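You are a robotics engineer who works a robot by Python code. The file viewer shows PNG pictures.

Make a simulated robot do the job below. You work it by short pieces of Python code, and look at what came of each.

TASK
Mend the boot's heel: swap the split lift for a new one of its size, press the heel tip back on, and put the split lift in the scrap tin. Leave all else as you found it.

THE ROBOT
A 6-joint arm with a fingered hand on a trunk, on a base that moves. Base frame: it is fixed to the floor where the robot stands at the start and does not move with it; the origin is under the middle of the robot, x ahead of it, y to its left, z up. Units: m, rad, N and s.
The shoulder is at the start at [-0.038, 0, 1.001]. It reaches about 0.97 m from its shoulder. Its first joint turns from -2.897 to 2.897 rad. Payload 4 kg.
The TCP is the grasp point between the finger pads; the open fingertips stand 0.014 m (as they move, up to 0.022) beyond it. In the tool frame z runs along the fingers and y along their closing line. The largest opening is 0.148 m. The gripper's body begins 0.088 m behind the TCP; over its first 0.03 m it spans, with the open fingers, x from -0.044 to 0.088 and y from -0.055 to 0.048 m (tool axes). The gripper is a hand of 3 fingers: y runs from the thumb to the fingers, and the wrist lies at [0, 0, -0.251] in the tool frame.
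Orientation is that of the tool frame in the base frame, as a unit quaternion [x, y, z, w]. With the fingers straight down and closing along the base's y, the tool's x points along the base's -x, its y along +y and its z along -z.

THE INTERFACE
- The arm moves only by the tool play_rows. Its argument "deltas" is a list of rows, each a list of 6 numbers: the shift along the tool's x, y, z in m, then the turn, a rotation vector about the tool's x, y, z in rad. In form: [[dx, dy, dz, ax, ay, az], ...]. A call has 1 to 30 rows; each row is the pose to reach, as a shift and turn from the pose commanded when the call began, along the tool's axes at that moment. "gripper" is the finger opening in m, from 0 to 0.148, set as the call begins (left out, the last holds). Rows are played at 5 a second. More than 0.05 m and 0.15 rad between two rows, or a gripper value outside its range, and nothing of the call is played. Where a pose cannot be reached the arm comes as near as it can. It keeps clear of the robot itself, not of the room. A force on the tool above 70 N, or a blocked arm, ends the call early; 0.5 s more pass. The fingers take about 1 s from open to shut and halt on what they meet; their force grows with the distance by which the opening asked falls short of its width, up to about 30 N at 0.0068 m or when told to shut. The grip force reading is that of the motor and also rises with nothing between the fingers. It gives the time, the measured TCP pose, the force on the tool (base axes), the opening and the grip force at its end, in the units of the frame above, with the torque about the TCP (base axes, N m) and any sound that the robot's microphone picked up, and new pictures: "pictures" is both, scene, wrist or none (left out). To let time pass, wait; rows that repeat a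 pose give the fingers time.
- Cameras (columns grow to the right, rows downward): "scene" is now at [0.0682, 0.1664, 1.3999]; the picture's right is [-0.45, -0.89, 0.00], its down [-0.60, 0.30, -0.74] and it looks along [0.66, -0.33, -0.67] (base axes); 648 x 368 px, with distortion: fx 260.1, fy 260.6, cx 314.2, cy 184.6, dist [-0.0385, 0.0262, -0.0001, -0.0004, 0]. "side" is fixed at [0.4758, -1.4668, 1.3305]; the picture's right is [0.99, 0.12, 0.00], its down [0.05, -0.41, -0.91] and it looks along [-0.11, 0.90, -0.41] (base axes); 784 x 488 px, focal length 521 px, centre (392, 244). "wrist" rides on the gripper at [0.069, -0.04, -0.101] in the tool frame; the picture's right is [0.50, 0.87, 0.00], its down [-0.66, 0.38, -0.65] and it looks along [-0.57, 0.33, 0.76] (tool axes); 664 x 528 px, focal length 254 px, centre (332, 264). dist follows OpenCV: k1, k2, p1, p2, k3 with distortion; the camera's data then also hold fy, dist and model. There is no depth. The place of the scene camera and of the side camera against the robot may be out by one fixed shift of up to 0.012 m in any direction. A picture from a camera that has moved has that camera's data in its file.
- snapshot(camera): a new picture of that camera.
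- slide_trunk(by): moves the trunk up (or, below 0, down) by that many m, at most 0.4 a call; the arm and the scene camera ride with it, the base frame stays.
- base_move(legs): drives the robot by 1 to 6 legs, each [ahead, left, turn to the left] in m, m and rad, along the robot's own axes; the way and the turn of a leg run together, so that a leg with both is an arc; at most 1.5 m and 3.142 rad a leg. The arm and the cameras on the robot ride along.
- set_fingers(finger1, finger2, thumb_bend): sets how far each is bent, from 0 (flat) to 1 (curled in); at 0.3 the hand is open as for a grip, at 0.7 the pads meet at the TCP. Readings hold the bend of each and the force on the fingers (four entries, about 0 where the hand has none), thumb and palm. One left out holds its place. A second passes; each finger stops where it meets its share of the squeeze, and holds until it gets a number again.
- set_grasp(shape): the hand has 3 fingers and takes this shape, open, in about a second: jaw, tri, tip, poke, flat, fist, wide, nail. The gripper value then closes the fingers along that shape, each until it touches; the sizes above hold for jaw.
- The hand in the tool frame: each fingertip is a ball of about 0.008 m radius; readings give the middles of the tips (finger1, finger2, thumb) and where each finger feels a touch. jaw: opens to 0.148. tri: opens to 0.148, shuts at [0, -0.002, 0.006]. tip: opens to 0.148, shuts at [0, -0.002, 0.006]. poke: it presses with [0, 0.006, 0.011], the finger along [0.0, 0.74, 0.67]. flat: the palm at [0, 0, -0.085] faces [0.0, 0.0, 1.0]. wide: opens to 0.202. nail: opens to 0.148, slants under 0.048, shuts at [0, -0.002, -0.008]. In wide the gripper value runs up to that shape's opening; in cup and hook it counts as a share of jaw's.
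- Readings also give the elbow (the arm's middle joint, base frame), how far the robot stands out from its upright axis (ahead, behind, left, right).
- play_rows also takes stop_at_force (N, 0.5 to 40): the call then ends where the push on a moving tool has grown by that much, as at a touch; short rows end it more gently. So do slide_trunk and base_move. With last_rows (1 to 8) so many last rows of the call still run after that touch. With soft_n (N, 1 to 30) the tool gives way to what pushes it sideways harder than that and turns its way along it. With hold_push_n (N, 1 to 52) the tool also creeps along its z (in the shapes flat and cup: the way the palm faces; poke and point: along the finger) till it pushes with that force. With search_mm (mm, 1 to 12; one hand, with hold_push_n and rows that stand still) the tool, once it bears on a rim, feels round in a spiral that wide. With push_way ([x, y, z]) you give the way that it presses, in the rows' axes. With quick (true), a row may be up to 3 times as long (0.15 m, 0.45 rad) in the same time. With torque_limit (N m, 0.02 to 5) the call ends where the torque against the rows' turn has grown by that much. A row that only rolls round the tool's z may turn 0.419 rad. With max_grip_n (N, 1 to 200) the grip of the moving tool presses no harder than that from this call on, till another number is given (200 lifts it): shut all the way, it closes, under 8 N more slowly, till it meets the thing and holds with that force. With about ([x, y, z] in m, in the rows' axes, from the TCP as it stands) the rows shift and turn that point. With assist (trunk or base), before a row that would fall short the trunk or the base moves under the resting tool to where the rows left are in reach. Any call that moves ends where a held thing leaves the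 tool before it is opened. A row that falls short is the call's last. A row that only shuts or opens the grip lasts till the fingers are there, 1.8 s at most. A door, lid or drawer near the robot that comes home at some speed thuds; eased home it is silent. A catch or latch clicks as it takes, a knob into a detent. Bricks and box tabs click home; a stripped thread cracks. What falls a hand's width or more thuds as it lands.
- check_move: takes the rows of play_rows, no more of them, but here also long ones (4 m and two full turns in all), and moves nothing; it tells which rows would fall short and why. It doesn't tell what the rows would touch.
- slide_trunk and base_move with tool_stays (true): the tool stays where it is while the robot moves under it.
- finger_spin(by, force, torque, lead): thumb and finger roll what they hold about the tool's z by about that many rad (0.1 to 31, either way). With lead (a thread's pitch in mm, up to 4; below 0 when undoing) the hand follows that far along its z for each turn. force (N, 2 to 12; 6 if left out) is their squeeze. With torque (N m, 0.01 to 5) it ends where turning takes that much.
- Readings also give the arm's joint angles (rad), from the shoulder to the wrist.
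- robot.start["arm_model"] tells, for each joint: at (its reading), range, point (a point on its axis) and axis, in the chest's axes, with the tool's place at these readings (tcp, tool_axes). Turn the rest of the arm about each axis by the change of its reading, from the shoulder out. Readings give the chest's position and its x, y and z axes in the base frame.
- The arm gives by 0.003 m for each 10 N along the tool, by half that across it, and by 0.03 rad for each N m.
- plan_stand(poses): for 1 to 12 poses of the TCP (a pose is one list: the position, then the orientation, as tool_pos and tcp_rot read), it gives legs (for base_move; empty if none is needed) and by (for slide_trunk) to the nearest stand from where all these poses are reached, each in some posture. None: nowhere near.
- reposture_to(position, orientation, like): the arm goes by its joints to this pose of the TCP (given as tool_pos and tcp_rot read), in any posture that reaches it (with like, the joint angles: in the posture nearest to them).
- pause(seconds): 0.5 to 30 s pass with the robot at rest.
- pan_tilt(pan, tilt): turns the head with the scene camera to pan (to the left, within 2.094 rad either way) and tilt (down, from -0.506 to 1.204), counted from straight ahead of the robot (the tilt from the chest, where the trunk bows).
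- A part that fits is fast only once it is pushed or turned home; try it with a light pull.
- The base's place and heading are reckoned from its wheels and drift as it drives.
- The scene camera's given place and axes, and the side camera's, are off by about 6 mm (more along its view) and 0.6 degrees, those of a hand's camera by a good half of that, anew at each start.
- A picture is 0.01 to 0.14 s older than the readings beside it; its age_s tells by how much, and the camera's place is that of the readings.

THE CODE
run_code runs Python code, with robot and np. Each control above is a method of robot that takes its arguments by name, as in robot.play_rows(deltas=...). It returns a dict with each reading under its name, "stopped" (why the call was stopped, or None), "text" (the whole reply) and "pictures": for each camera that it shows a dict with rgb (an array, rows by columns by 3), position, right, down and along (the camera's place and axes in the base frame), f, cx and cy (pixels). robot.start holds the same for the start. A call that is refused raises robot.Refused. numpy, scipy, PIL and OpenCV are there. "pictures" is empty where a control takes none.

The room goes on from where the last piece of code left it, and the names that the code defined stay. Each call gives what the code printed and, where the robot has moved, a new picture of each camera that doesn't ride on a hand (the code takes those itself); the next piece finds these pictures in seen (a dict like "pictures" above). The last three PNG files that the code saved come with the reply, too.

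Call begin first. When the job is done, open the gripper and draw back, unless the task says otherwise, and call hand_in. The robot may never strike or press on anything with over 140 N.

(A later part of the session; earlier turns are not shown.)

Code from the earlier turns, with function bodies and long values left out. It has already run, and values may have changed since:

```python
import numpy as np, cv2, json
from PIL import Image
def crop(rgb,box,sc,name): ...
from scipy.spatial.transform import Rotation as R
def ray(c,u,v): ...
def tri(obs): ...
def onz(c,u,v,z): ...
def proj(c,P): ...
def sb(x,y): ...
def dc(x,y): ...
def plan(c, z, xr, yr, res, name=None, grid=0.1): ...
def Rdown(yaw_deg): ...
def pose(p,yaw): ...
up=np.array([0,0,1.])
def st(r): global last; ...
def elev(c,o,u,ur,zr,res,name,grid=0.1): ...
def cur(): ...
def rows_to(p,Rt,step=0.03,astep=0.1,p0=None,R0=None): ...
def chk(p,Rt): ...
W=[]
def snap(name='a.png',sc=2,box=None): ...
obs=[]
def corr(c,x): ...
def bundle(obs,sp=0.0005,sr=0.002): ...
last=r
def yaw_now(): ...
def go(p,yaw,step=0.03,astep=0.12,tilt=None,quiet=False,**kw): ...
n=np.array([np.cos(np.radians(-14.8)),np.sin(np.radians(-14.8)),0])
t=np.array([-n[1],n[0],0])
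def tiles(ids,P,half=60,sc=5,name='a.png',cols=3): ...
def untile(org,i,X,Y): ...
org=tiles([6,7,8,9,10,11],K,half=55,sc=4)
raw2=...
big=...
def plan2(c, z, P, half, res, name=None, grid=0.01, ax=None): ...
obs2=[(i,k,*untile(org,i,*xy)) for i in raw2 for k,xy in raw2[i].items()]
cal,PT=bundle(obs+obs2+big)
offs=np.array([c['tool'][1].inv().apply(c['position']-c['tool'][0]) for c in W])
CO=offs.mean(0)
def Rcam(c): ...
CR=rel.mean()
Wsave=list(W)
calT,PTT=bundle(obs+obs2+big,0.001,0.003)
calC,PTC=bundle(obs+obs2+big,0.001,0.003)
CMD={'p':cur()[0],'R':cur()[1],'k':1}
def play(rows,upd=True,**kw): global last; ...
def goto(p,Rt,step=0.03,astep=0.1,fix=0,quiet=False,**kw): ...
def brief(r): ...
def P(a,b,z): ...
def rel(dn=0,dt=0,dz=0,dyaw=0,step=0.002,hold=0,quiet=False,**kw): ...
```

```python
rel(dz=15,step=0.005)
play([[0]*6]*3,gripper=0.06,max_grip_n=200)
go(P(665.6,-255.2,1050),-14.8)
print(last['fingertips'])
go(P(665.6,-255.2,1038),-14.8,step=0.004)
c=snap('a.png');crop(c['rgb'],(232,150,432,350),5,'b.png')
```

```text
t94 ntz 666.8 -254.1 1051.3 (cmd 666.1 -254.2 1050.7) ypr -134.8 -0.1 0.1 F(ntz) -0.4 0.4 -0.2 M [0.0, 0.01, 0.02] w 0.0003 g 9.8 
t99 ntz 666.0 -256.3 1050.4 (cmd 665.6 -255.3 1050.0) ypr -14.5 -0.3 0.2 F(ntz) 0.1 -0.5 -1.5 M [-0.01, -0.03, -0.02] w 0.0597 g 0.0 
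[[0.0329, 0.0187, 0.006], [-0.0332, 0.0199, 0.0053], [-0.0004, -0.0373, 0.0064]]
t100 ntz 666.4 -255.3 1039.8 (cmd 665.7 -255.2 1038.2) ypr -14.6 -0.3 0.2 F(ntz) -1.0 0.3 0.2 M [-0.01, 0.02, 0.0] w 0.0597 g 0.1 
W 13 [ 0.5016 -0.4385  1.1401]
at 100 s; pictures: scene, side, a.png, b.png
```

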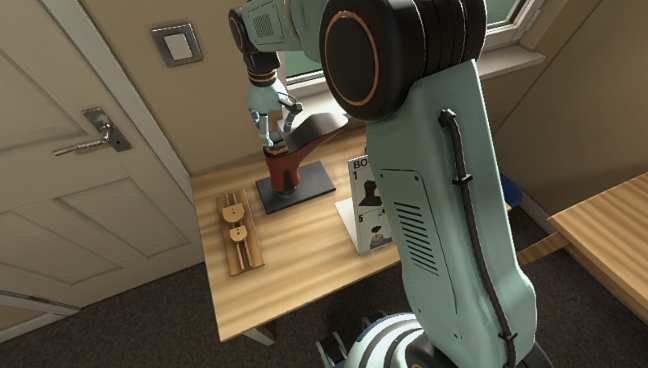

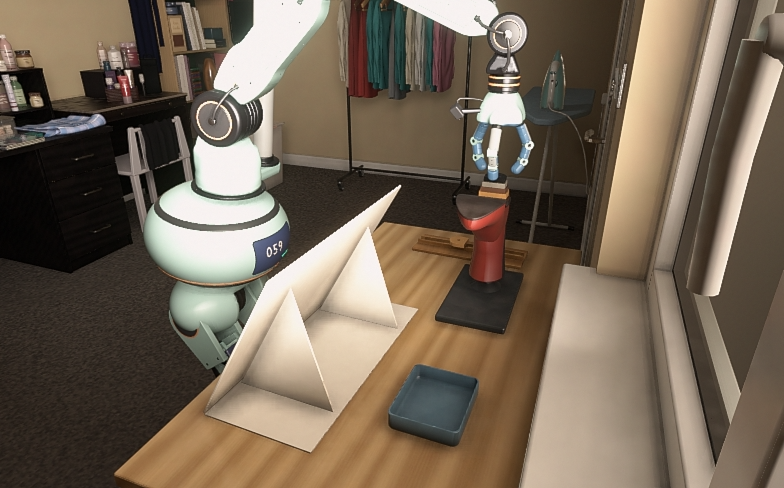

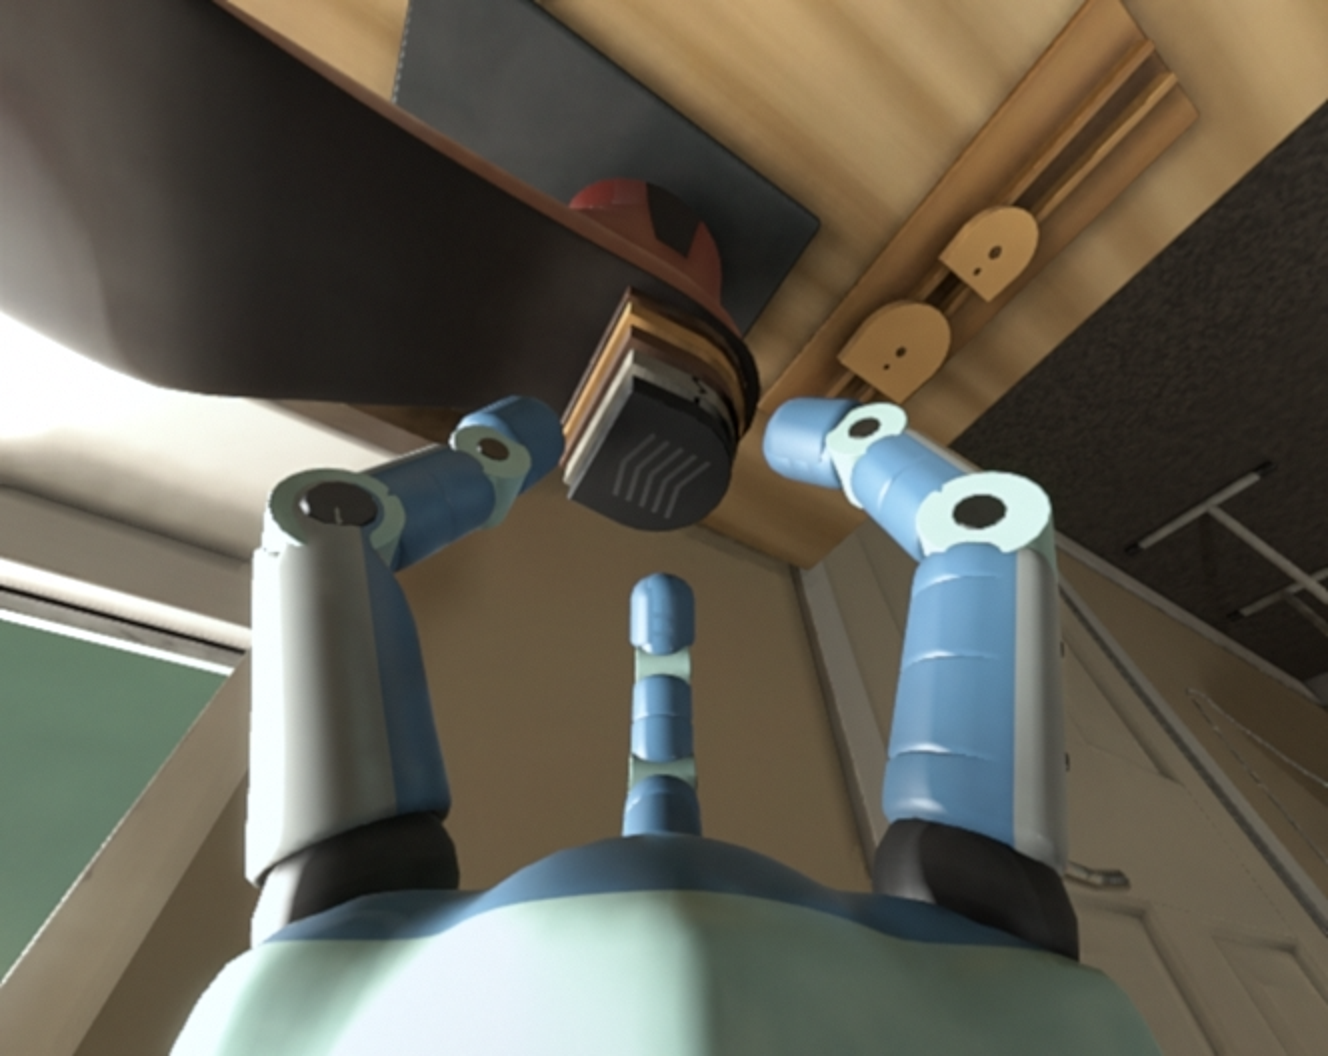

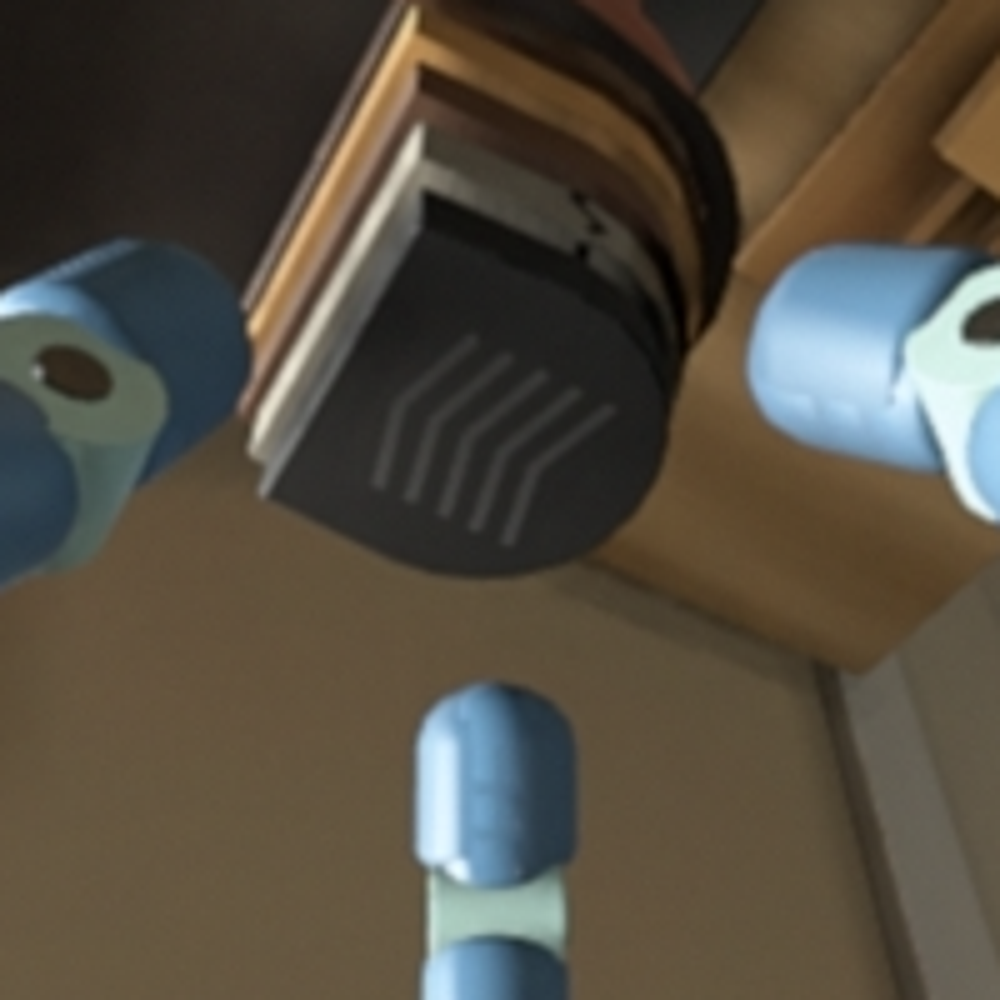

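```python
cal=np.array([-0.0008,-0.0032,-0.0035,0.0025,0.0021,0.002])
def Dshape(c,ax,Rr,fl,hw,z):
    # c centre(3), ax unit vector toward the flat
    s=np.array([-ax[1],ax[0],0]);a=np.linspace(np.pi/2,3*np.pi/2,25)
    pts=[c+ax*fl+s*hw]+[c+Rr*(np.cos(x)*ax+np.sin(x)*s) for x in a]+[c+ax*fl-s*hw]
    pts=np.array(pts);pts[:,2]=z;return pts
def overlay(c,polys=(),box=(232,150,432,350),sc=5,name='b.png',tips=None,gam=0.75):
    cc=corr(c,cal);x0,y0,x1,y1=box
    im=cv2.resize(c['rgb'][y0:y1,x0:x1],None,fx=sc,fy=sc,interpolation=cv2.INTER_CUBIC);im=(255*(im/255.)**gam).astype(np.uint8)
    f=lambda Q:((proj(cc,Q)-[x0,y0]+.5)*sc)
    for Q in polys: cv2.polylines(im,[f(Q).round().astype(np.int32)],True,(0,255,0),1,cv2.LINE_AA)
    if tips is not None:
        Rt=Rcam(c)*CR.inv();pt=c['position']-Rt.apply(CO)
        for q in tips:
            Q=pt+Rt.apply(q);u=f(Q)[0];rad=0.008*254.3/((Q-cc['position'])@cc['along'])*sc
            cv2.circle(im,tuple(u.round().astype(int)),int(rad),(255,0,0),1,cv2.LINE_AA)
    if name: Image.fromarray(im).save(name)
    return im
HC=P(665.2,-257.1,0)
go(P(665.4,-255.3,1028.2),-14.8,step=0.003)
play([[0]*6]*2,gripper=0.048);brief(last)
c=snap(None);overlay(c,[Dshape(HC,-t,.021,.0186,.0197,1.024),Dshape(HC,-t,.0235,.0207,.022,1.0148)],tips=last['fingertips'],name='a.png')
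r=play([[0]*6]*5,gripper=0.0,max_grip_n=30);brief(r);print(r['text'])
c=snap(None);overlay(c,[],tips=last['fingertips']);
```

```text
t102 ntz 664.0 -255.6 1027.8 (cmd 665.3 -255.3 1028.2) ypr -14.6 -0.3 0.2 F(ntz) -0.8 -0.5 0.4 M [0.03, 0.01, -0.04] w 0.0597 g 0.0 
t103 ntz 664.1 -255.5 1028.0 (cmd 665.3 -255.3 1028.2) ypr -14.6 -0.3 0.2 F(ntz) 0.0 0.2 -0.5 M [0.0, 0.02, 0.01] w 0.0486 g 0.1 
    ['mean force: [-0.02, -0.01, -0.2]']
W 14 [ 0.5007 -0.4392  1.1299]
t105 ntz 664.4 -248.0 1031.1 (cmd 664.4 -248.0 1031.1) ypr -14.4 -0.6 0.7 F(ntz) -0.1 10.0 -1.5 M [0.09, -0.01, 0.01] w 0.0248 g 29.8 stopped in row 5: the held thing left the tool; the commanded pose is now the measured one
    ['mean force: [0.41, 1.97, 1.48]', 'touch: [[0.0166, -0.0024, 0.0104], [-0.0178, -0.0024, 0.0094], -]', 'stopped in row 5: the held thing left the tool; the commanded pose is now the measured one']
clock: 104.6
tool_pos: [0.579, -0.4095, 1.0311]
tcp_rot: [0.125, 0.992, 0.007, 0.004]
contact_force: [2.5, 9.7, -1.5]
mean force: [0.41, 1.97, 1.48]
moment: [0.09, -0.01, 0.01]
gripper_width: 0.0248
grasp_force: 29.8
shape: jaw
bend: [0.67, 0.68, 0.86]
finger forces: [18.2, 18.5, 0.0, 0.0, 0.0, 0.0]
fingertips: [[0.0171, 0.0027, 0.0017], [-0.0156, 0.002, 0.0019], [-0.0004, -0.0011, -0.0058]]
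touch: [[0.0166, -0.0024, 0.0104], [-0.0178, -0.0024, 0.0094], -]
joint angles: [-0.157, 0.51, 0.0, 1.365, -0.007, 1.122, -1.414]
elbow: [0.2507, -0.3849, 1.3954]
joints allow a turn about the tool's z of: [4.363, -1.571]
trunk travel left (down, up): [-0.27, 0.047]
robot x, y, heading: [0.0185, -0.3562, -0.252]
stands out: [0.613, 0.282, 0.355, 0.26]
chest position: [-0.0316, -0.3448, 1.1239]
chest axes: [[0.9588, -0.2483, -0.1378], [0.2506, 0.9681, -0.0011], [0.1337, -0.0335, 0.9905]]
head pan, tilt: [-0.401, 0.949]
stopped in row 5: the held thing left the tool; the commanded pose is now the measured one
W 15 [ 0.5032 -0.432   1.13  ]
at 105 s; pictures: scene, side, a.png, b.png
```

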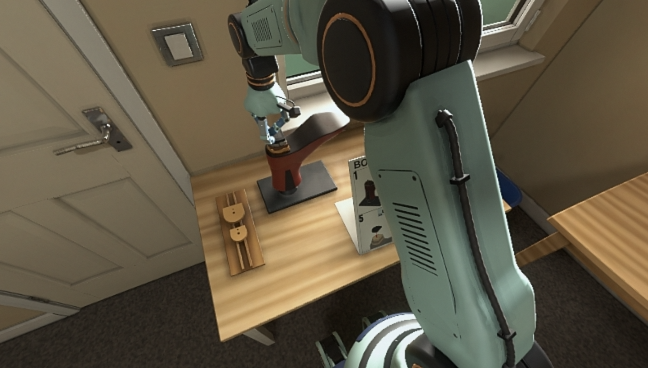

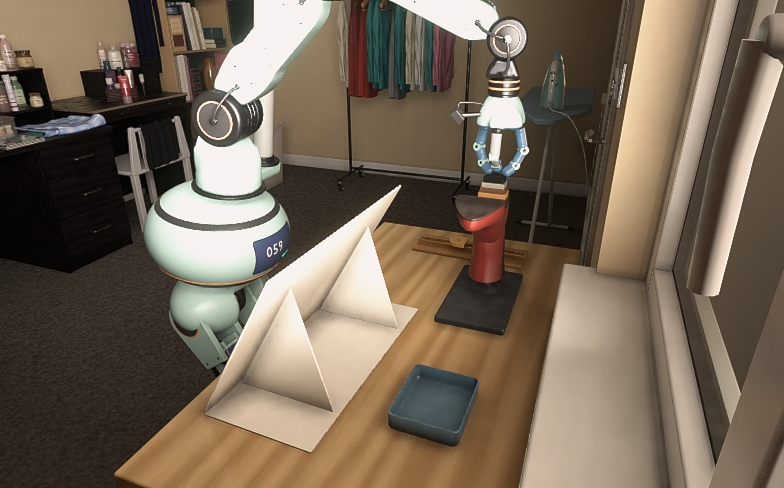

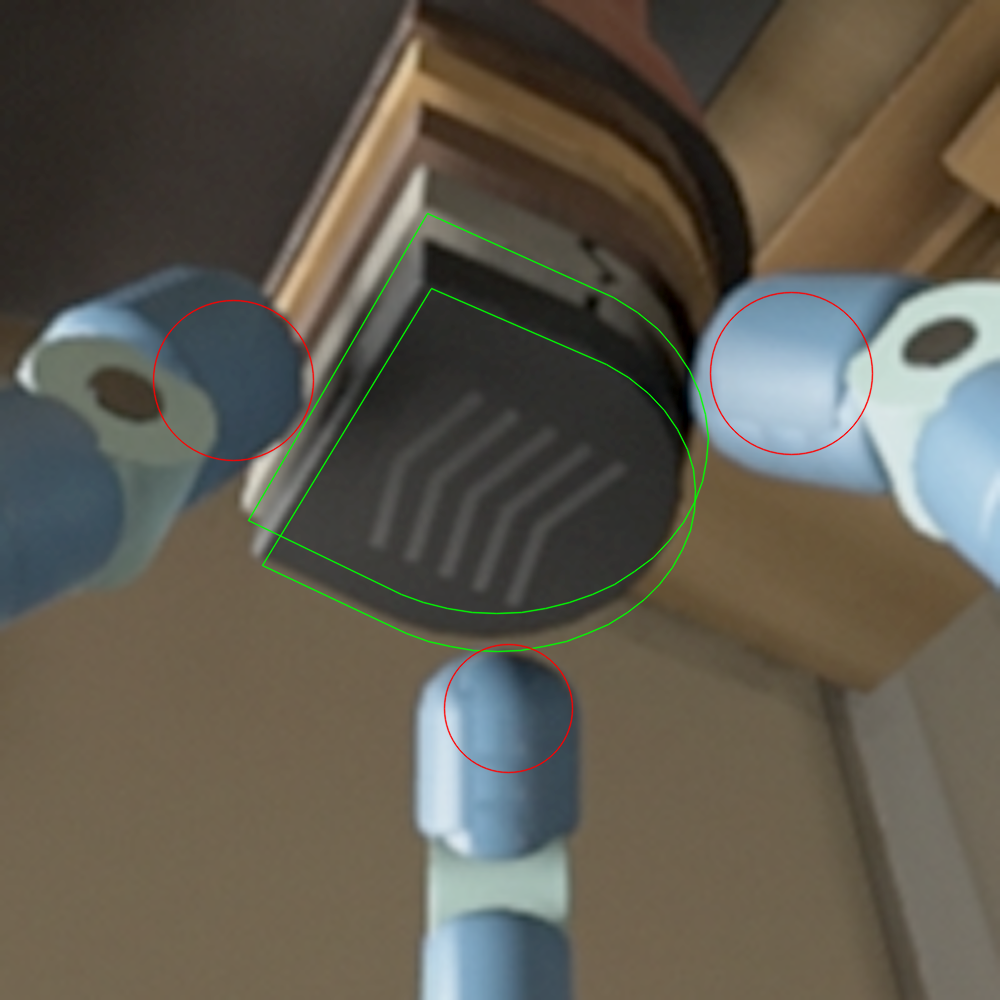

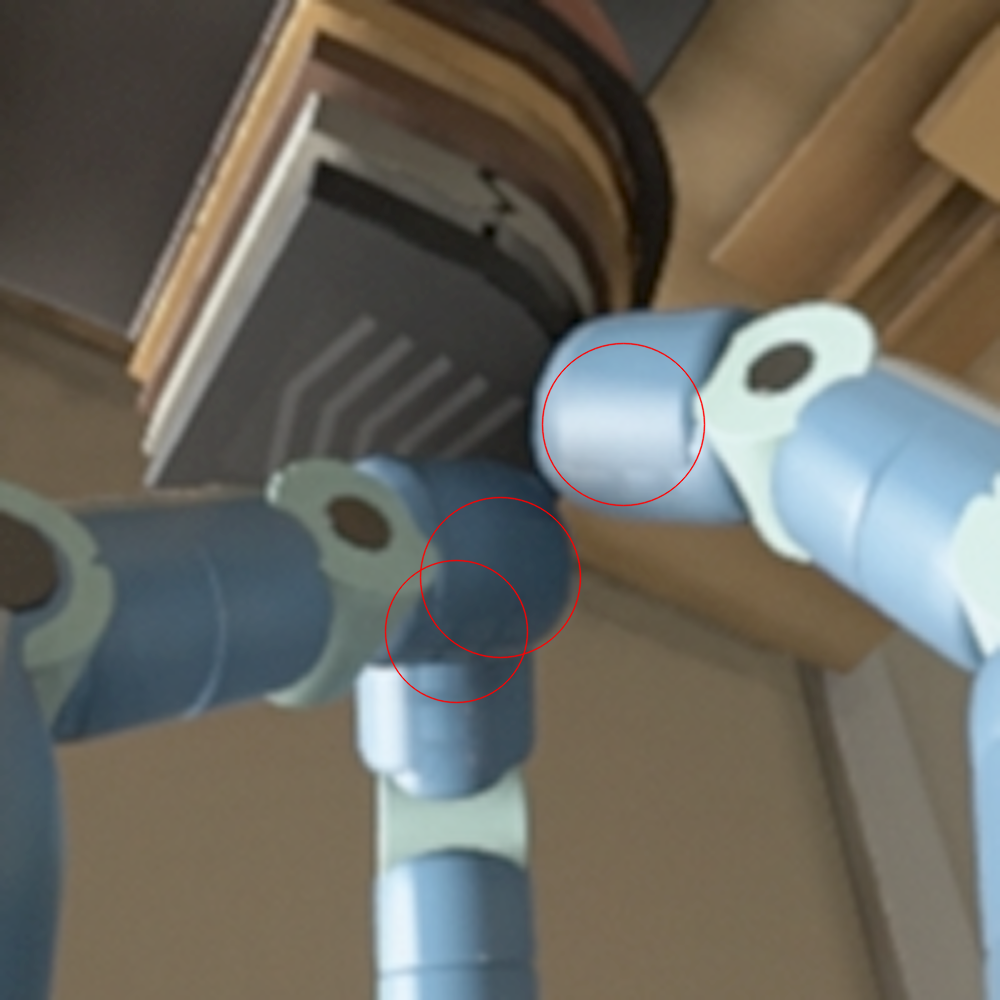

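```python
r=rel(dz=4,step=0.002,hold=2,gripper=0.06)
go(P(665.4,-255.3,1052),-14.8,step=0.008)
c=snap(None);overlay(c,[Dshape(HC,-t,.021,.0186,.0197,1.024),Dshape(HC,-t,.0235,.0207,.022,1.0148)],box=(232,120,432,320),name='a.png')
go(P(665.4,-255.3,1052),-134.8,gripper=0.1)
c=snap('c.png');overlay(c,[Dshape(HC,-t,.021,.0186,.0197,1.024),Dshape(HC,-t,.0235,.0207,.022,1.0148)],box=(232,120,432,320),name='b.png');
```

```text
t108 ntz 665.3 -252.0 1035.9 (cmd 664.9 -250.0 1035.5) ypr -14.5 -0.4 0.5 F(ntz) -0.1 -0.9 0.0 M [0.04, 0.02, 0.02] w 0.0611 g 0.0 
    ['mean force: [0.13, -0.16, 0.17]']
t110 ntz 666.7 -254.3 1054.4 (cmd 665.8 -255.0 1052.8) ypr -15.1 -0.1 -0.0 F(ntz) 0.1 -0.3 0.8 M [0.02, 0.01, 0.0] w 0.0611 g 0.1 
W 16 [ 0.5031 -0.4387  1.1539]
t114 ntz 663.5 -257.0 1049.0 (cmd 664.9 -255.7 1051.2) ypr -135.1 -0.0 0.3 F(ntz) -1.0 0.2 -0.7 M [-0.04, -0.02, 0.0] w 0.0981 g 0.0 
W 17 [ 0.5981 -0.341   1.1511]
at 113 s; pictures: scene, side, a.png, c.png, b.png
```

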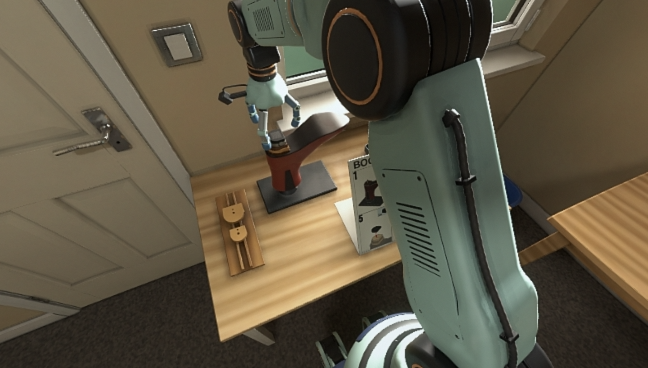

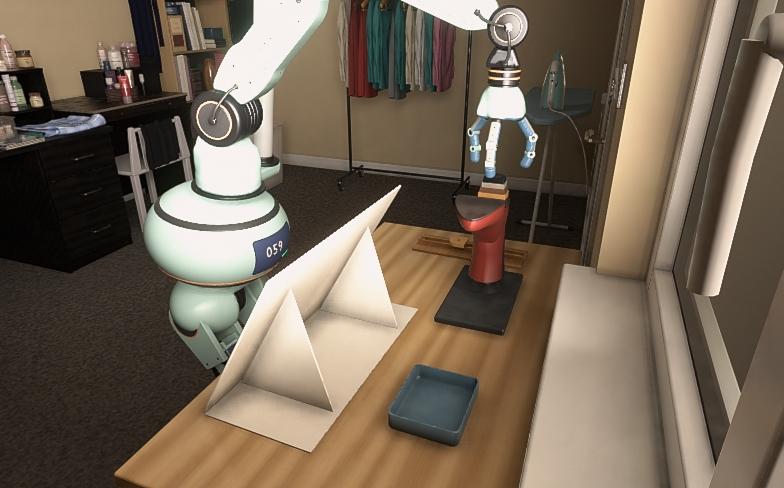

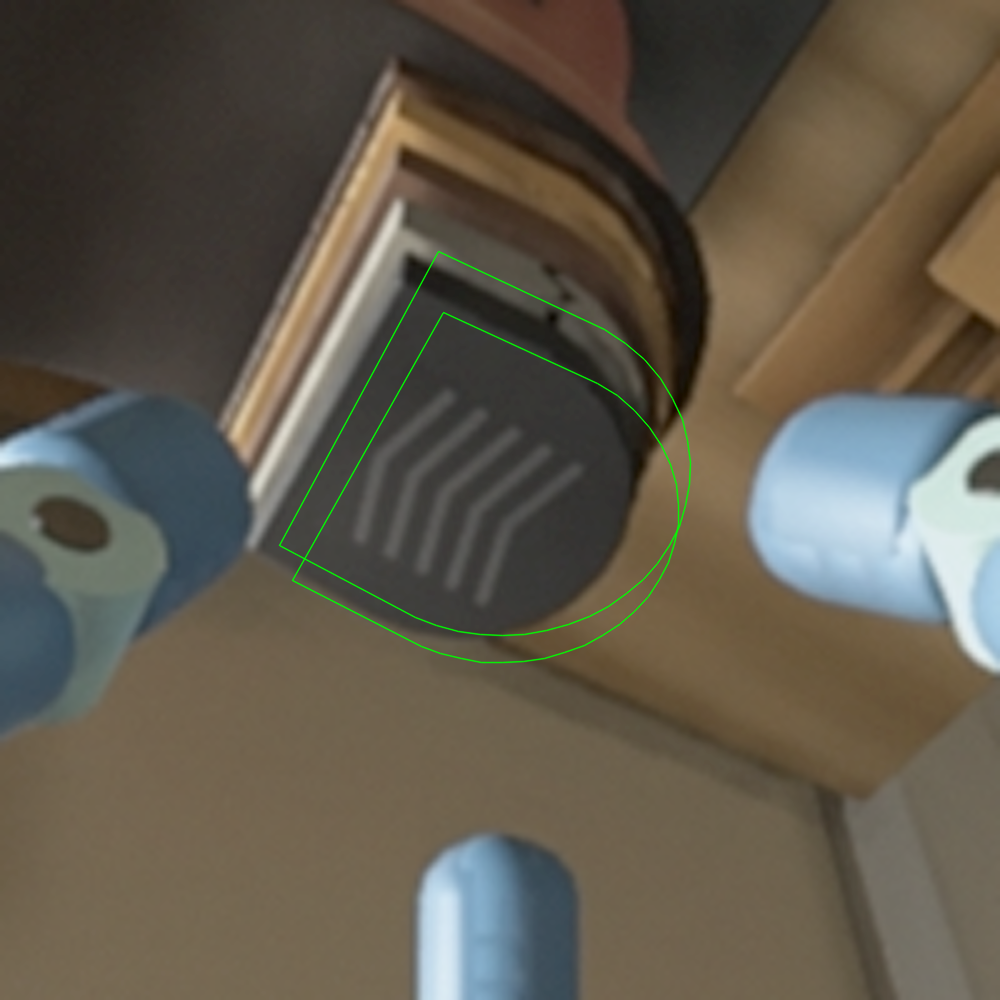

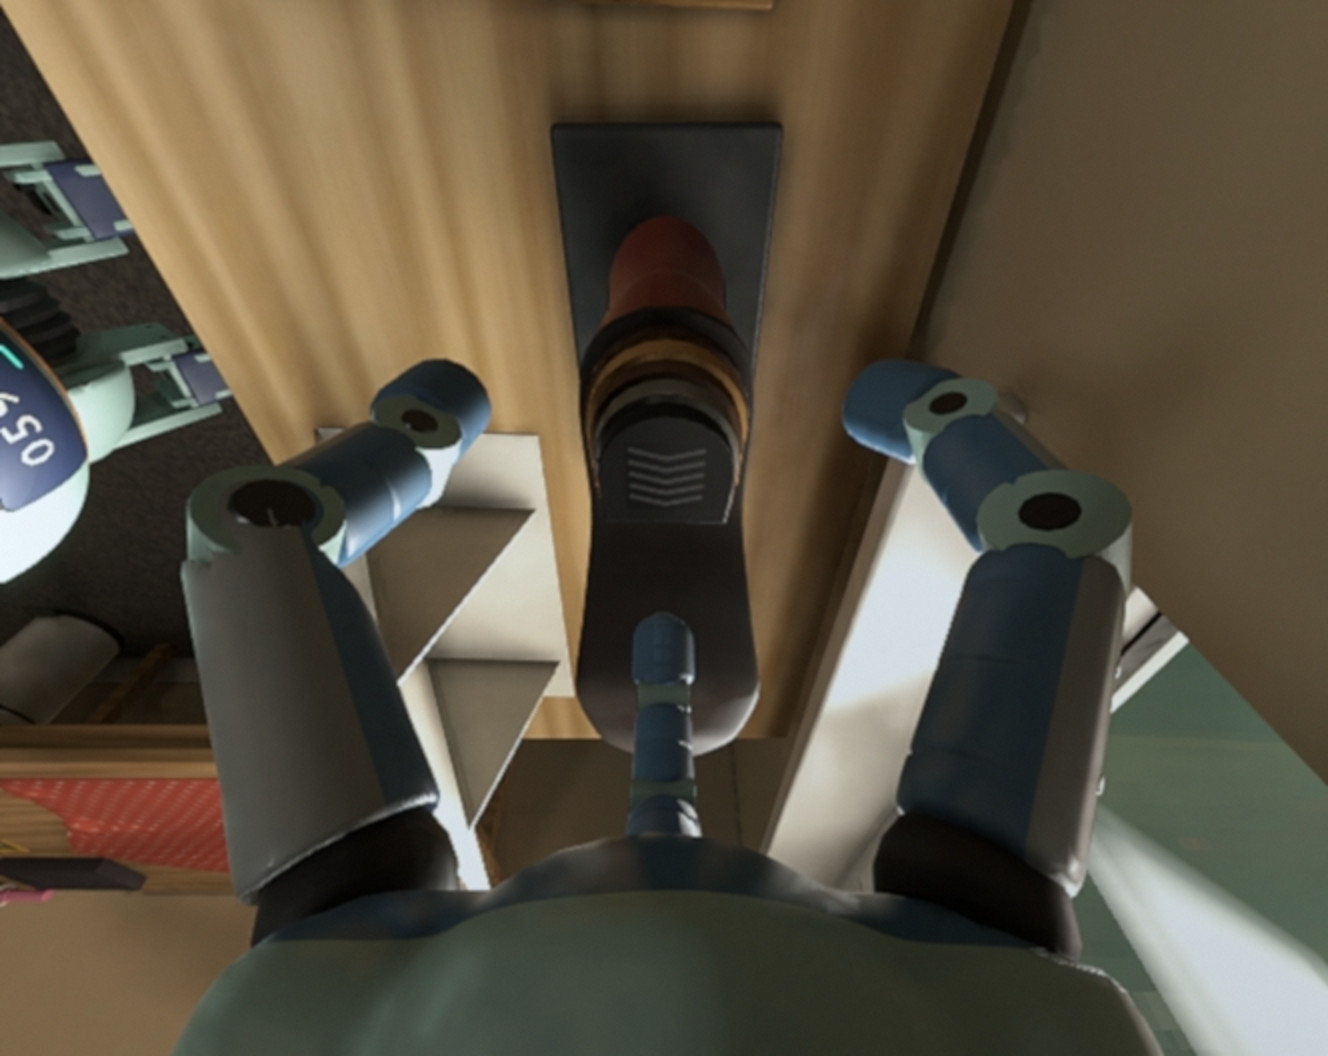

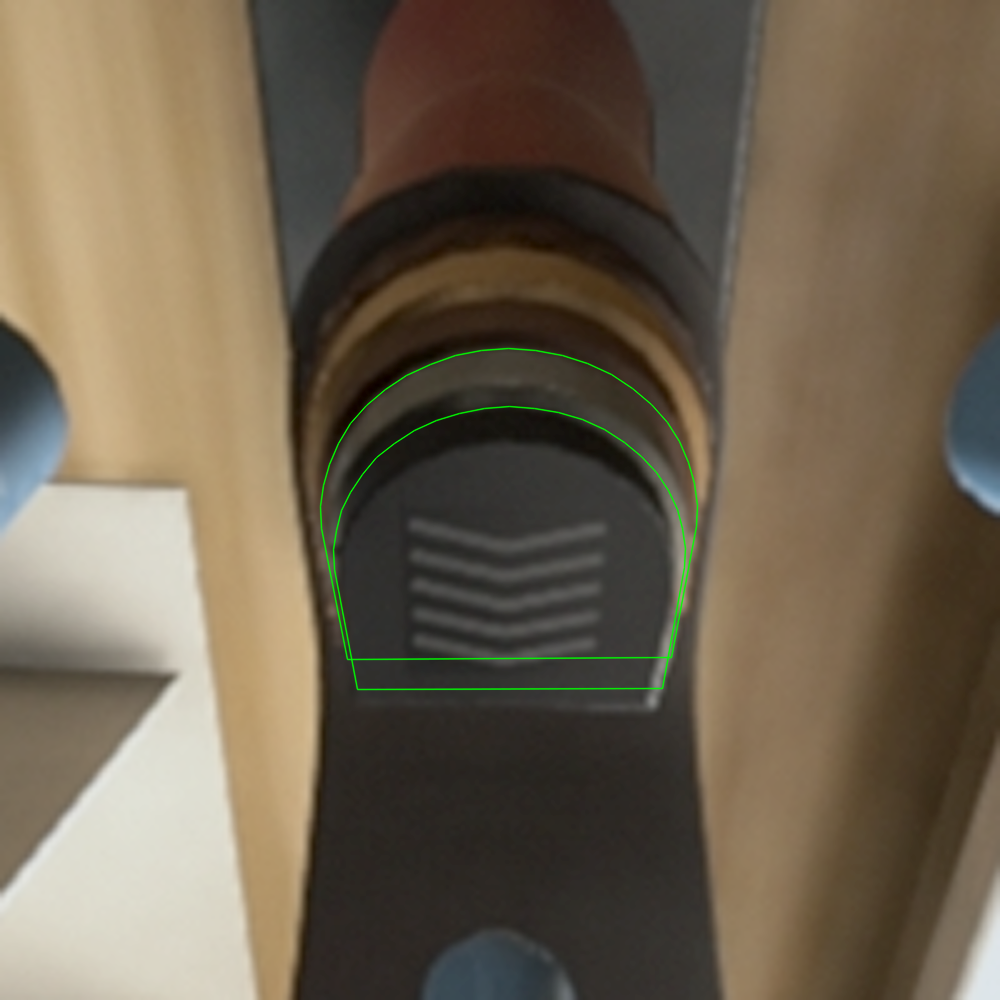

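```python
from scipy.ndimage import map_coordinates, gaussian_filter
from scipy.optimize import minimize
def dirs(ang):
    a=np.array([np.cos(ang),np.sin(ang),0]);return a,np.array([-a[1],a[0],0])
# tread model in the tip's frame (x toward the flat, origin at the round's centre)
chev=[]
for k in range(5):
    xa=0.0111-k*0.0044
    for u in np.linspace(-0.92,0.92,21): chev.append([xa-0.0031*abs(u),0.0115*u])
chev=np.array(chev)
def fit_tread(c,c0,ang0,z,rng=0.006):
    cc=corr(c,cal);g=gaussian_filter(c['rgb'].astype(float).mean(2),0.5)
    def sc(x):
        a,s_=dirs(ang0+x[2]/20);C=np.array([c0[0]+x[0]/1e3,c0[1]+x[1]/1e3,z]);v=0
        for dx,w in[(0,1),(0.0022,-.5),(-0.0022,-.5)]:
            uv=proj(cc,C+np.outer(chev[:,0]+dx,a)+np.outer(chev[:,1],s_));v=v+w*map_coordinates(g,[uv[:,1],uv[:,0]],order=1)
        return -np.clip(v,-25,25).mean()
    m=rng*1e3
    best=min(((sc([a,b,0]),a,b) for a in np.arange(-m,m+.1,1) for b in np.arange(-m,m+.1,1)))
    o=minimize(sc,[best[1],best[2],0],method='Nelder-Mead',options=dict(initial_simplex=np.array([best[1],best[2],0])+np.vstack([np.zeros(3),np.eye(3)*.6])))
    C=np.array([c0[0]+o.x[0]/1e3,c0[1]+o.x[1]/1e3,z]);ang=ang0+o.x[2]/20
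    Rt=Rcam(c)*CR.inv();pt=c['position']-Rt.apply(CO)
    print('tread n,t %.1f %.1f ang %.1f score %.1f | rel. to tool n,t,z'%(C@n*1e3,C@t*1e3,np.degrees(ang),-o.fun),(np.array([(C-pt)@n,(C-pt)@t,(C-pt)[2]])*1e3).round(1))
    return C,ang
A0=np.radians(-104.8)
for i in [2,3,4,5,13,14]: fit_tread(W[i],HC,A0,1.024)
for i in [16,17]: fit_tread(W[i],HC-0.004*t,A0,1.024)
```

```text
tread n,t 665.1 -257.3 ang -105.0 score 24.4 | rel. to tool n,t,z [  6.6   2.4 -29.5]
tread n,t 665.1 -256.3 ang -104.9 score 22.6 | rel. to tool n,t,z [  6.5  -0.4 -27.2]
tread n,t 665.0 -257.6 ang -104.9 score 23.0 | rel. to tool n,t,z [  4.6  -0.3 -30.1]
tread n,t 665.6 -257.2 ang -104.9 score 23.9 | rel. to tool n,t,z [  5.2   1.6 -27.5]
tread n,t 665.1 -258.1 ang -104.5 score 19.6 | rel. to tool n,t,z [  0.2  -2.9 -15.2]
tread n,t 664.9 -258.1 ang -104.6 score 17.3 | rel. to tool n,t,z [ 0.4 -2.2 -5.2]
tread n,t 664.8 -262.8 ang -106.2 score 21.5 | rel. to tool n,t,z [ -1.8  -7.3 -28.9]
tread n,t 664.8 -260.3 ang -106.5 score 22.2 | rel. to tool n,t,z [ -0.5  -5.  -25.6]
at 113 s; pictures: none, as the robot has not moved
```

```python
HC=P(664.8,-261.5,0);A0=np.radians(-106.3);YH=-16.3
def fing(r=None):
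    r=r or last
    tl=[l for l in r['text'].split('\n') if l.startswith('touch')]
    print('    tips',(np.array(r['fingertips'])*1e3).round(1).tolist(),'ff',r['finger forces'][:2],r['finger forces'][4:],r['bend'])
go(P(664.8,-259.8,1050),YH,gripper=0.056,max_grip_n=30)
go(P(664.8,-259.8,1036),YH,step=0.004)
c=snap(None);fit_tread(c,HC,A0,1.024)
go(P(664.8,-259.8,1027.3),YH,step=0.003)
c=snap(None);fit_tread(c,HC,A0,1.024);fing()
r=play([[0]*6]*2,gripper=0.048);brief(r);fing()
r=play([[0]*6]*8,gripper=0.0,max_grip_n=4);brief(r);fing()
c=snap(None);overlay(c,[],tips=last['fingertips']);fit_tread(c,HC,A0,1.024);
```

```text
t118 ntz 664.6 -260.4 1050.9 (cmd 664.8 -259.9 1050.2) ypr -16.3 0.0 -0.3 F(ntz) -0.2 0.1 0.2 M [0.0, 0.01, 0.0] w 0.0563 g 0.1 
t119 ntz 664.9 -260.3 1034.9 (cmd 664.8 -259.9 1035.8) ypr -16.4 0.0 -0.3 F(ntz) 0.3 -0.1 -0.4 M [0.03, 0.01, -0.01] w 0.0563 g 0.1 
W 18 [ 0.4986 -0.4397  1.1373]
tread n,t 664.5 -263.1 ang -105.9 score 20.7 | rel. to tool n,t,z [  0.9  -2.6 -12. ]
t120 ntz 664.6 -261.2 1027.8 (cmd 664.8 -260.0 1027.4) ypr -16.4 0.0 -0.3 F(ntz) -0.1 -0.1 -0.2 M [0.0, 0.02, 0.03] w 0.0563 g 0.1 
W 19 [ 0.5003 -0.4403  1.1285]
tread n,t 665.7 -263.5 ang -106.0 score 21.5 | rel. to tool n,t,z [ 0.4 -2.8 -3.1]
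    tips [[30.0, 18.4, 5.9], [-30.2, 17.8, 5.9], [-0.4, -35.9, 6.8]] ff [0.0, 0.1] [0.1, 0.0] [0.55, 0.55, 0.55]
t121 ntz 664.5 -261.0 1027.3 (cmd 664.8 -260.0 1027.4) ypr -16.4 0.0 -0.3 F(ntz) -0.1 0.3 -0.1 M [0.03, 0.0, 0.0] w 0.0491 g 0.1 
    ['mean force: [0.15, 0.2, -0.02]']
    tips [[27.9, 17.0, 6.4], [-28.0, 15.8, 6.5], [0.4, -32.5, 5.9]] ff [0.1, 0.1] [0.0, 0.0] [0.57, 0.57, 0.57]
t123 ntz 664.5 -261.1 1027.3 (cmd 664.8 -260.0 1027.4) ypr -16.4 -0.0 -0.5 F(ntz) 0.0 0.3 -0.1 M [0.02, 0.02, 0.04] w 0.0396 g 2.6 
    ['mean force: [-0.17, -0.38, 0.05]', 'touch: [[0.0181, 0.01, 0.0061], [-0.0185, 0.0096, 0.0062], [0.0, -0.0224, 0.0067]]']
    tips [[22.2, 12.9, 6.1], [-23.1, 14.2, 5.3], [0.0, -28.0, 5.7]] ff [2.5, 2.5] [2.8, 0.0] [0.6, 0.6, 0.59]
W 20 [ 0.5007 -0.4381  1.1268]
tread n,t 664.7 -261.6 ang -106.0 score 18.2 | rel. to tool n,t,z [-0.4 -3.3 -1.4]
at 123 s; pictures: scene, side, b.png
```

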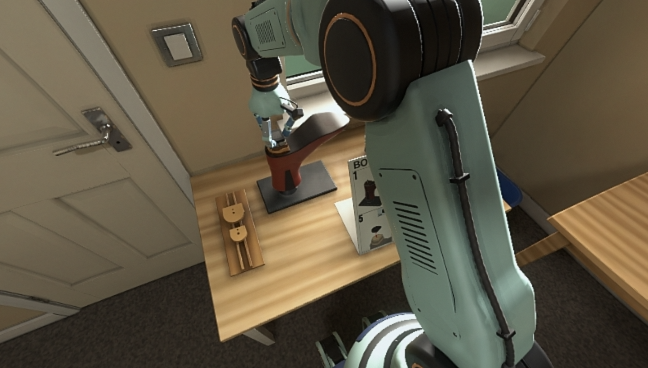

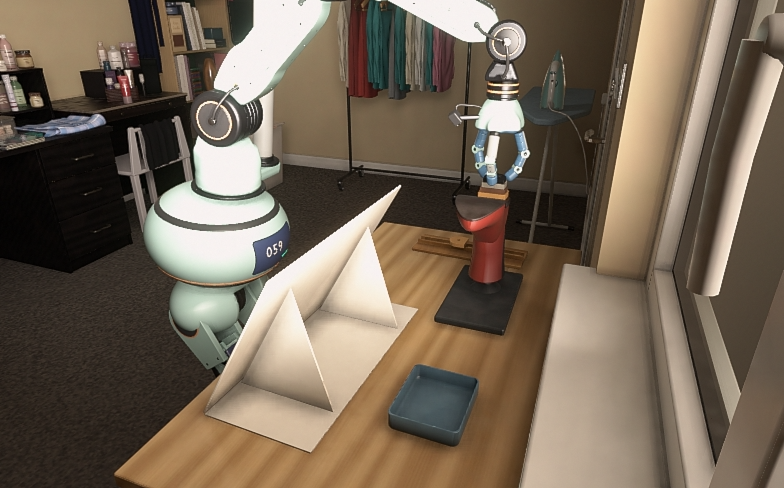

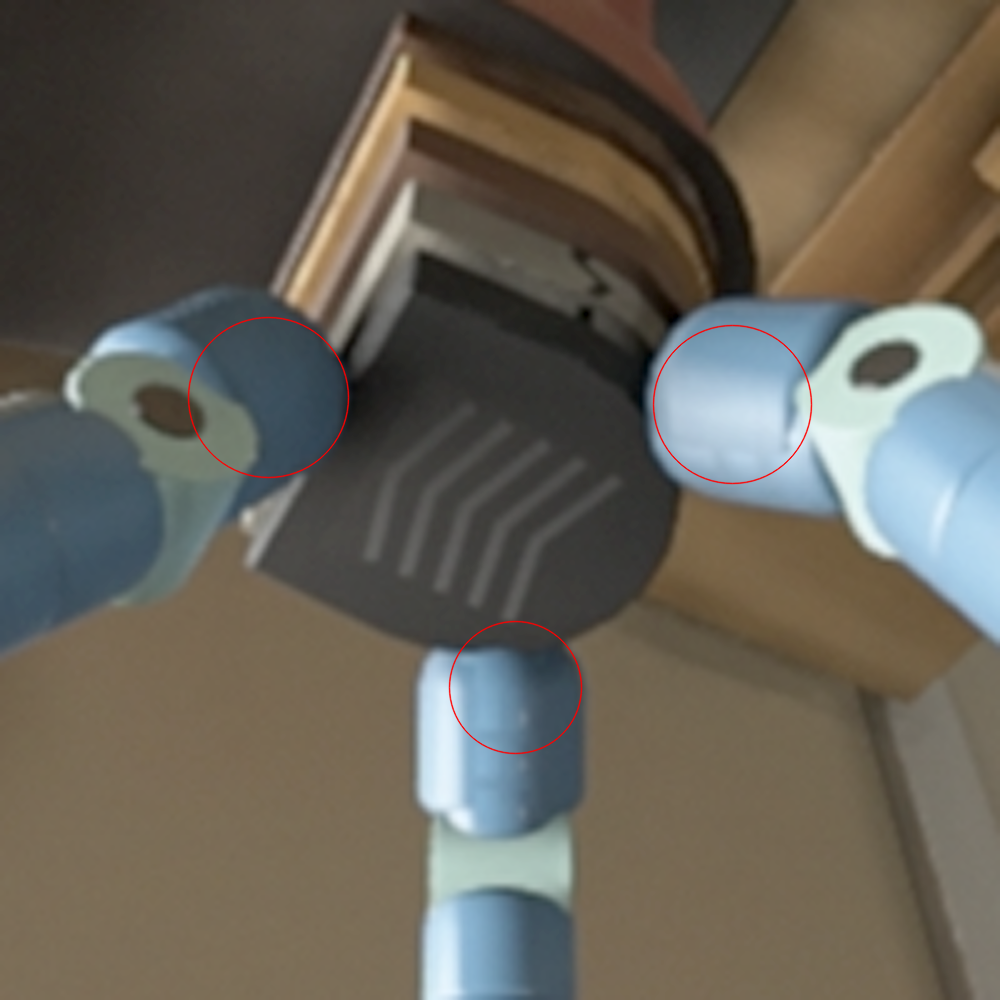

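```python
for g in [7,10,13]:
    r=play([[0]*6]*5,gripper=0.0,max_grip_n=g);brief(r);fing()
    if r['stopped'] or min(x[2] for x in r['fingertips'])<0.004: break
c=snap(None);overlay(c,[],tips=last['fingertips']);
```

```text
t124 ntz 664.5 -261.1 1027.3 (cmd 664.8 -260.0 1027.4) ypr -16.3 -0.1 -0.2 F(ntz) -0.3 -1.2 0.4 M [0.02, 0.02, 0.01] w 0.0387 g 5.2 
    ['mean force: [-0.41, -0.35, -0.17]', 'touch: [[0.0172, 0.0098, 0.006], [-0.0186, 0.0106, 0.0062], [0.0001, -0.0223, 0.0055]]']
    tips [[21.6, 12.8, 5.8], [-23.1, 14.3, 5.7], [0.0, -28.0, 5.7]] ff [4.1, 4.2] [4.6, 0.0] [0.6, 0.6, 0.59]
t125 ntz 666.2 -260.8 1027.4 (cmd 664.8 -260.0 1027.4) ypr -16.3 -0.1 -0.2 F(ntz) -0.5 -0.5 0.2 M [-0.01, 0.02, -0.03] w 0.0393 g 7.7 
    ['mean force: [-0.57, -0.59, 0.15]', 'touch: [[0.0175, 0.0101, 0.006], [-0.0187, 0.0098, 0.0056], [0.0002, -0.0221, 0.0055]]']
    tips [[21.6, 12.8, 5.8], [-21.5, 13.6, 5.2], [0.5, -27.2, 4.2]] ff [6.1, 6.1] [6.6, 0.0] [0.61, 0.6, 0.59]
t126 ntz 666.2 -260.8 1027.4 (cmd 664.8 -260.0 1027.4) ypr -16.3 0.0 -0.3 F(ntz) -0.9 -0.6 0.3 M [0.02, -0.02, -0.02] w 0.0387 g 10.1 
    ['mean force: [-0.71, -0.48, 0.0]', 'touch: [[0.0166, 0.0094, 0.0048], [-0.0179, 0.0102, 0.0059], [-0.0005, -0.0221, 0.005]]']
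    tips [[21.9, 12.8, 5.0], [-21.5, 13.6, 5.2], [0.5, -26.4, 5.9]] ff [8.1, 7.3] [8.2, 0.0] [0.61, 0.6, 0.59]
W 21 [ 0.5006 -0.4381  1.1267]
at 127 s; pictures: scene, side, b.png
```

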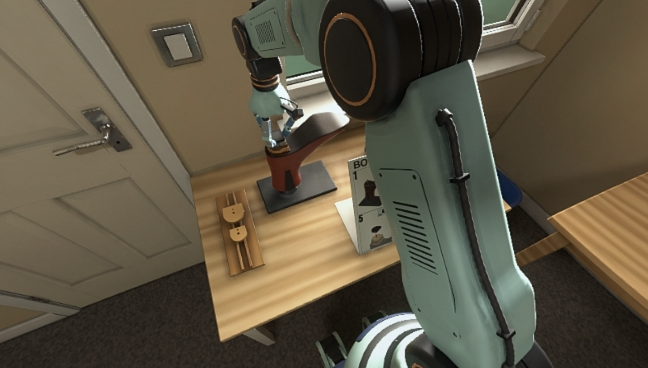

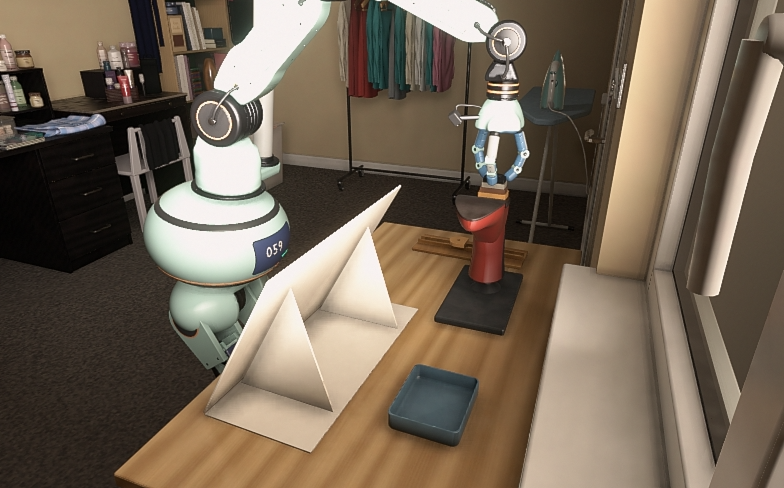

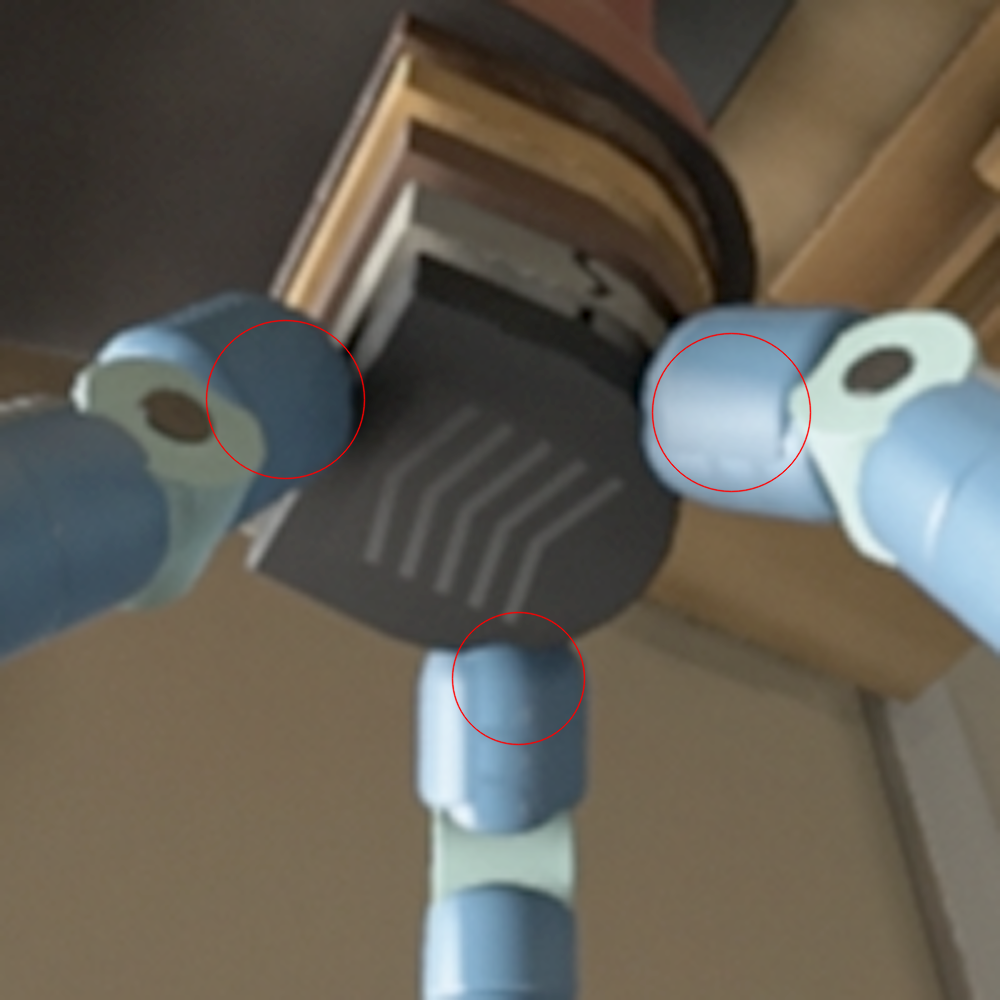

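```python
for i in range(8):
    r=rel(dz=1,hold=1,upd=False);fing()
    if r['stopped'] or r['contact_force'][2]<-14: break
c=snap(None);overlay(c,[],tips=last['fingertips']);
```

```text
t127 ntz 666.6 -261.0 1027.5 (cmd 664.8 -260.0 1028.4) ypr -16.4 0.2 -0.3 F(ntz) -1.4 1.0 0.2 M [-0.01, 0.05, -0.02] w 0.0391 g 12.9 
    ['touch: [[0.0182, 0.0099, 0.0063], [-0.0174, 0.0098, 0.0042], [0.0007, -0.0204, 0.0047]]']
    tips [[21.9, 12.8, 5.0], [-21.5, 13.6, 5.2], [-0.2, -27.6, 5.5]] ff [10.7, 9.7] [10.5, 0.0] [0.61, 0.61, 0.59]
t128 ntz 666.7 -260.7 1027.7 (cmd 664.8 -260.0 1029.4) ypr -16.4 0.0 -0.3 F(ntz) -1.5 -1.0 -2.4 M [-0.01, 0.01, -0.01] w 0.0391 g 13.3 
    ['touch: [[0.0173, 0.0097, 0.0063], [-0.0174, 0.0096, 0.0046], [0.0, -0.0223, 0.0048]]']
    tips [[21.9, 12.8, 5.0], [-21.5, 13.6, 5.2], [-0.2, -27.6, 5.5]] ff [10.8, 10.1] [12.1, 0.1] [0.61, 0.61, 0.59]
t128 ntz 664.7 -260.9 1026.0 (cmd 664.8 -260.0 1030.4) ypr -16.6 0.0 -0.2 F(ntz) -1.1 -0.4 -4.8 M [0.05, 0.05, -0.01] w 0.0391 g 12.7 
    ['touch: [[0.0186, 0.0102, 0.0063], [-0.017, 0.0099, 0.0053], [-0.0006, -0.0203, 0.0049]]']
    tips [[21.9, 12.8, 5.0], [-21.5, 13.6, 5.2], [-0.2, -27.6, 5.5]] ff [10.6, 10.2] [11.3, 0.0] [0.61, 0.61, 0.59]
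t129 ntz 664.7 -261.0 1026.4 (cmd 664.8 -260.0 1031.4) ypr -16.4 0.0 -0.2 F(ntz) -2.4 -0.7 -6.8 M [0.04, 0.04, -0.01] w 0.0389 g 12.7 
    ['touch: [[0.0179, 0.0104, 0.0066], [-0.0172, 0.0098, 0.0052], [-0.0002, -0.0204, 0.0048]]']
    tips [[21.7, 12.9, 6.5], [-21.5, 13.6, 5.2], [-0.2, -27.6, 5.5]] ff [10.4, 9.6] [11.0, 0.1] [0.61, 0.61, 0.59]
t129 ntz 665.1 -260.0 1028.6 (cmd 664.8 -260.0 1032.4) ypr -16.4 0.0 -0.2 F(ntz) -1.3 -0.6 -8.0 M [0.0, 0.04, 0.02] w 0.0389 g 13.7 
    ['touch: [[0.018, 0.0099, 0.0051], [-0.0173, 0.0102, 0.0056], [0.0, -0.0209, 0.0052]]']
    tips [[21.7, 12.9, 6.5], [-21.5, 13.6, 5.2], [-0.2, -27.6, 5.5]] ff [10.6, 9.6] [10.7, 0.0] [0.61, 0.61, 0.59]
t130 ntz 665.0 -260.6 1029.4 (cmd 664.8 -260.0 1033.4) ypr -16.4 0.0 -0.2 F(ntz) -2.2 -0.9 -7.8 M [0.01, 0.04, -0.01] w 0.0388 g 13.2 
    ['touch: [[0.018, 0.0094, 0.0059], [-0.0164, 0.0104, 0.0066], [0.0002, -0.021, 0.0047]]']
    tips [[21.7, 12.9, 6.5], [-21.5, 13.6, 5.2], [-0.2, -27.6, 5.5]] ff [10.3, 9.6] [10.8, 0.0] [0.6, 0.61, 0.59]
t130 ntz 664.9 -260.2 1030.7 (cmd 664.8 -260.0 1034.4) ypr -16.4 0.0 -0.2 F(ntz) -3.5 -1.1 -10.9 M [0.01, 0.03, 0.02] w 0.0386 g 13.4 
    ['touch: [[0.0182, 0.0104, 0.0061], [-0.0181, 0.0095, 0.0058], [-0.0003, -0.0198, 0.0056]]']
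    tips [[22.3, 13.8, 5.5], [-21.7, 14.0, 6.0], [-0.2, -27.6, 5.5]] ff [10.2, 9.8] [10.5, 0.0] [0.61, 0.61, 0.59]
t131 ntz 664.9 -260.2 1030.9 (cmd 664.8 -260.0 1035.4) ypr -16.4 0.0 -0.2 F(ntz) -2.8 -0.8 -11.5 M [0.01, 0.05, -0.01] w 0.0386 g 13.1 
    ['touch: [[0.0191, 0.01, 0.0062], [-0.0173, 0.0101, 0.0054], [-0.0002, -0.021, 0.0052]]']
    tips [[22.3, 13.8, 5.5], [-21.7, 14.0, 6.0], [-0.2, -27.6, 5.5]] ff [10.2, 9.8] [10.5, 0.0] [0.61, 0.61, 0.59]
W 22 [ 0.5004 -0.4391  1.1317]
at 131 s; pictures: scene, side, b.png
```

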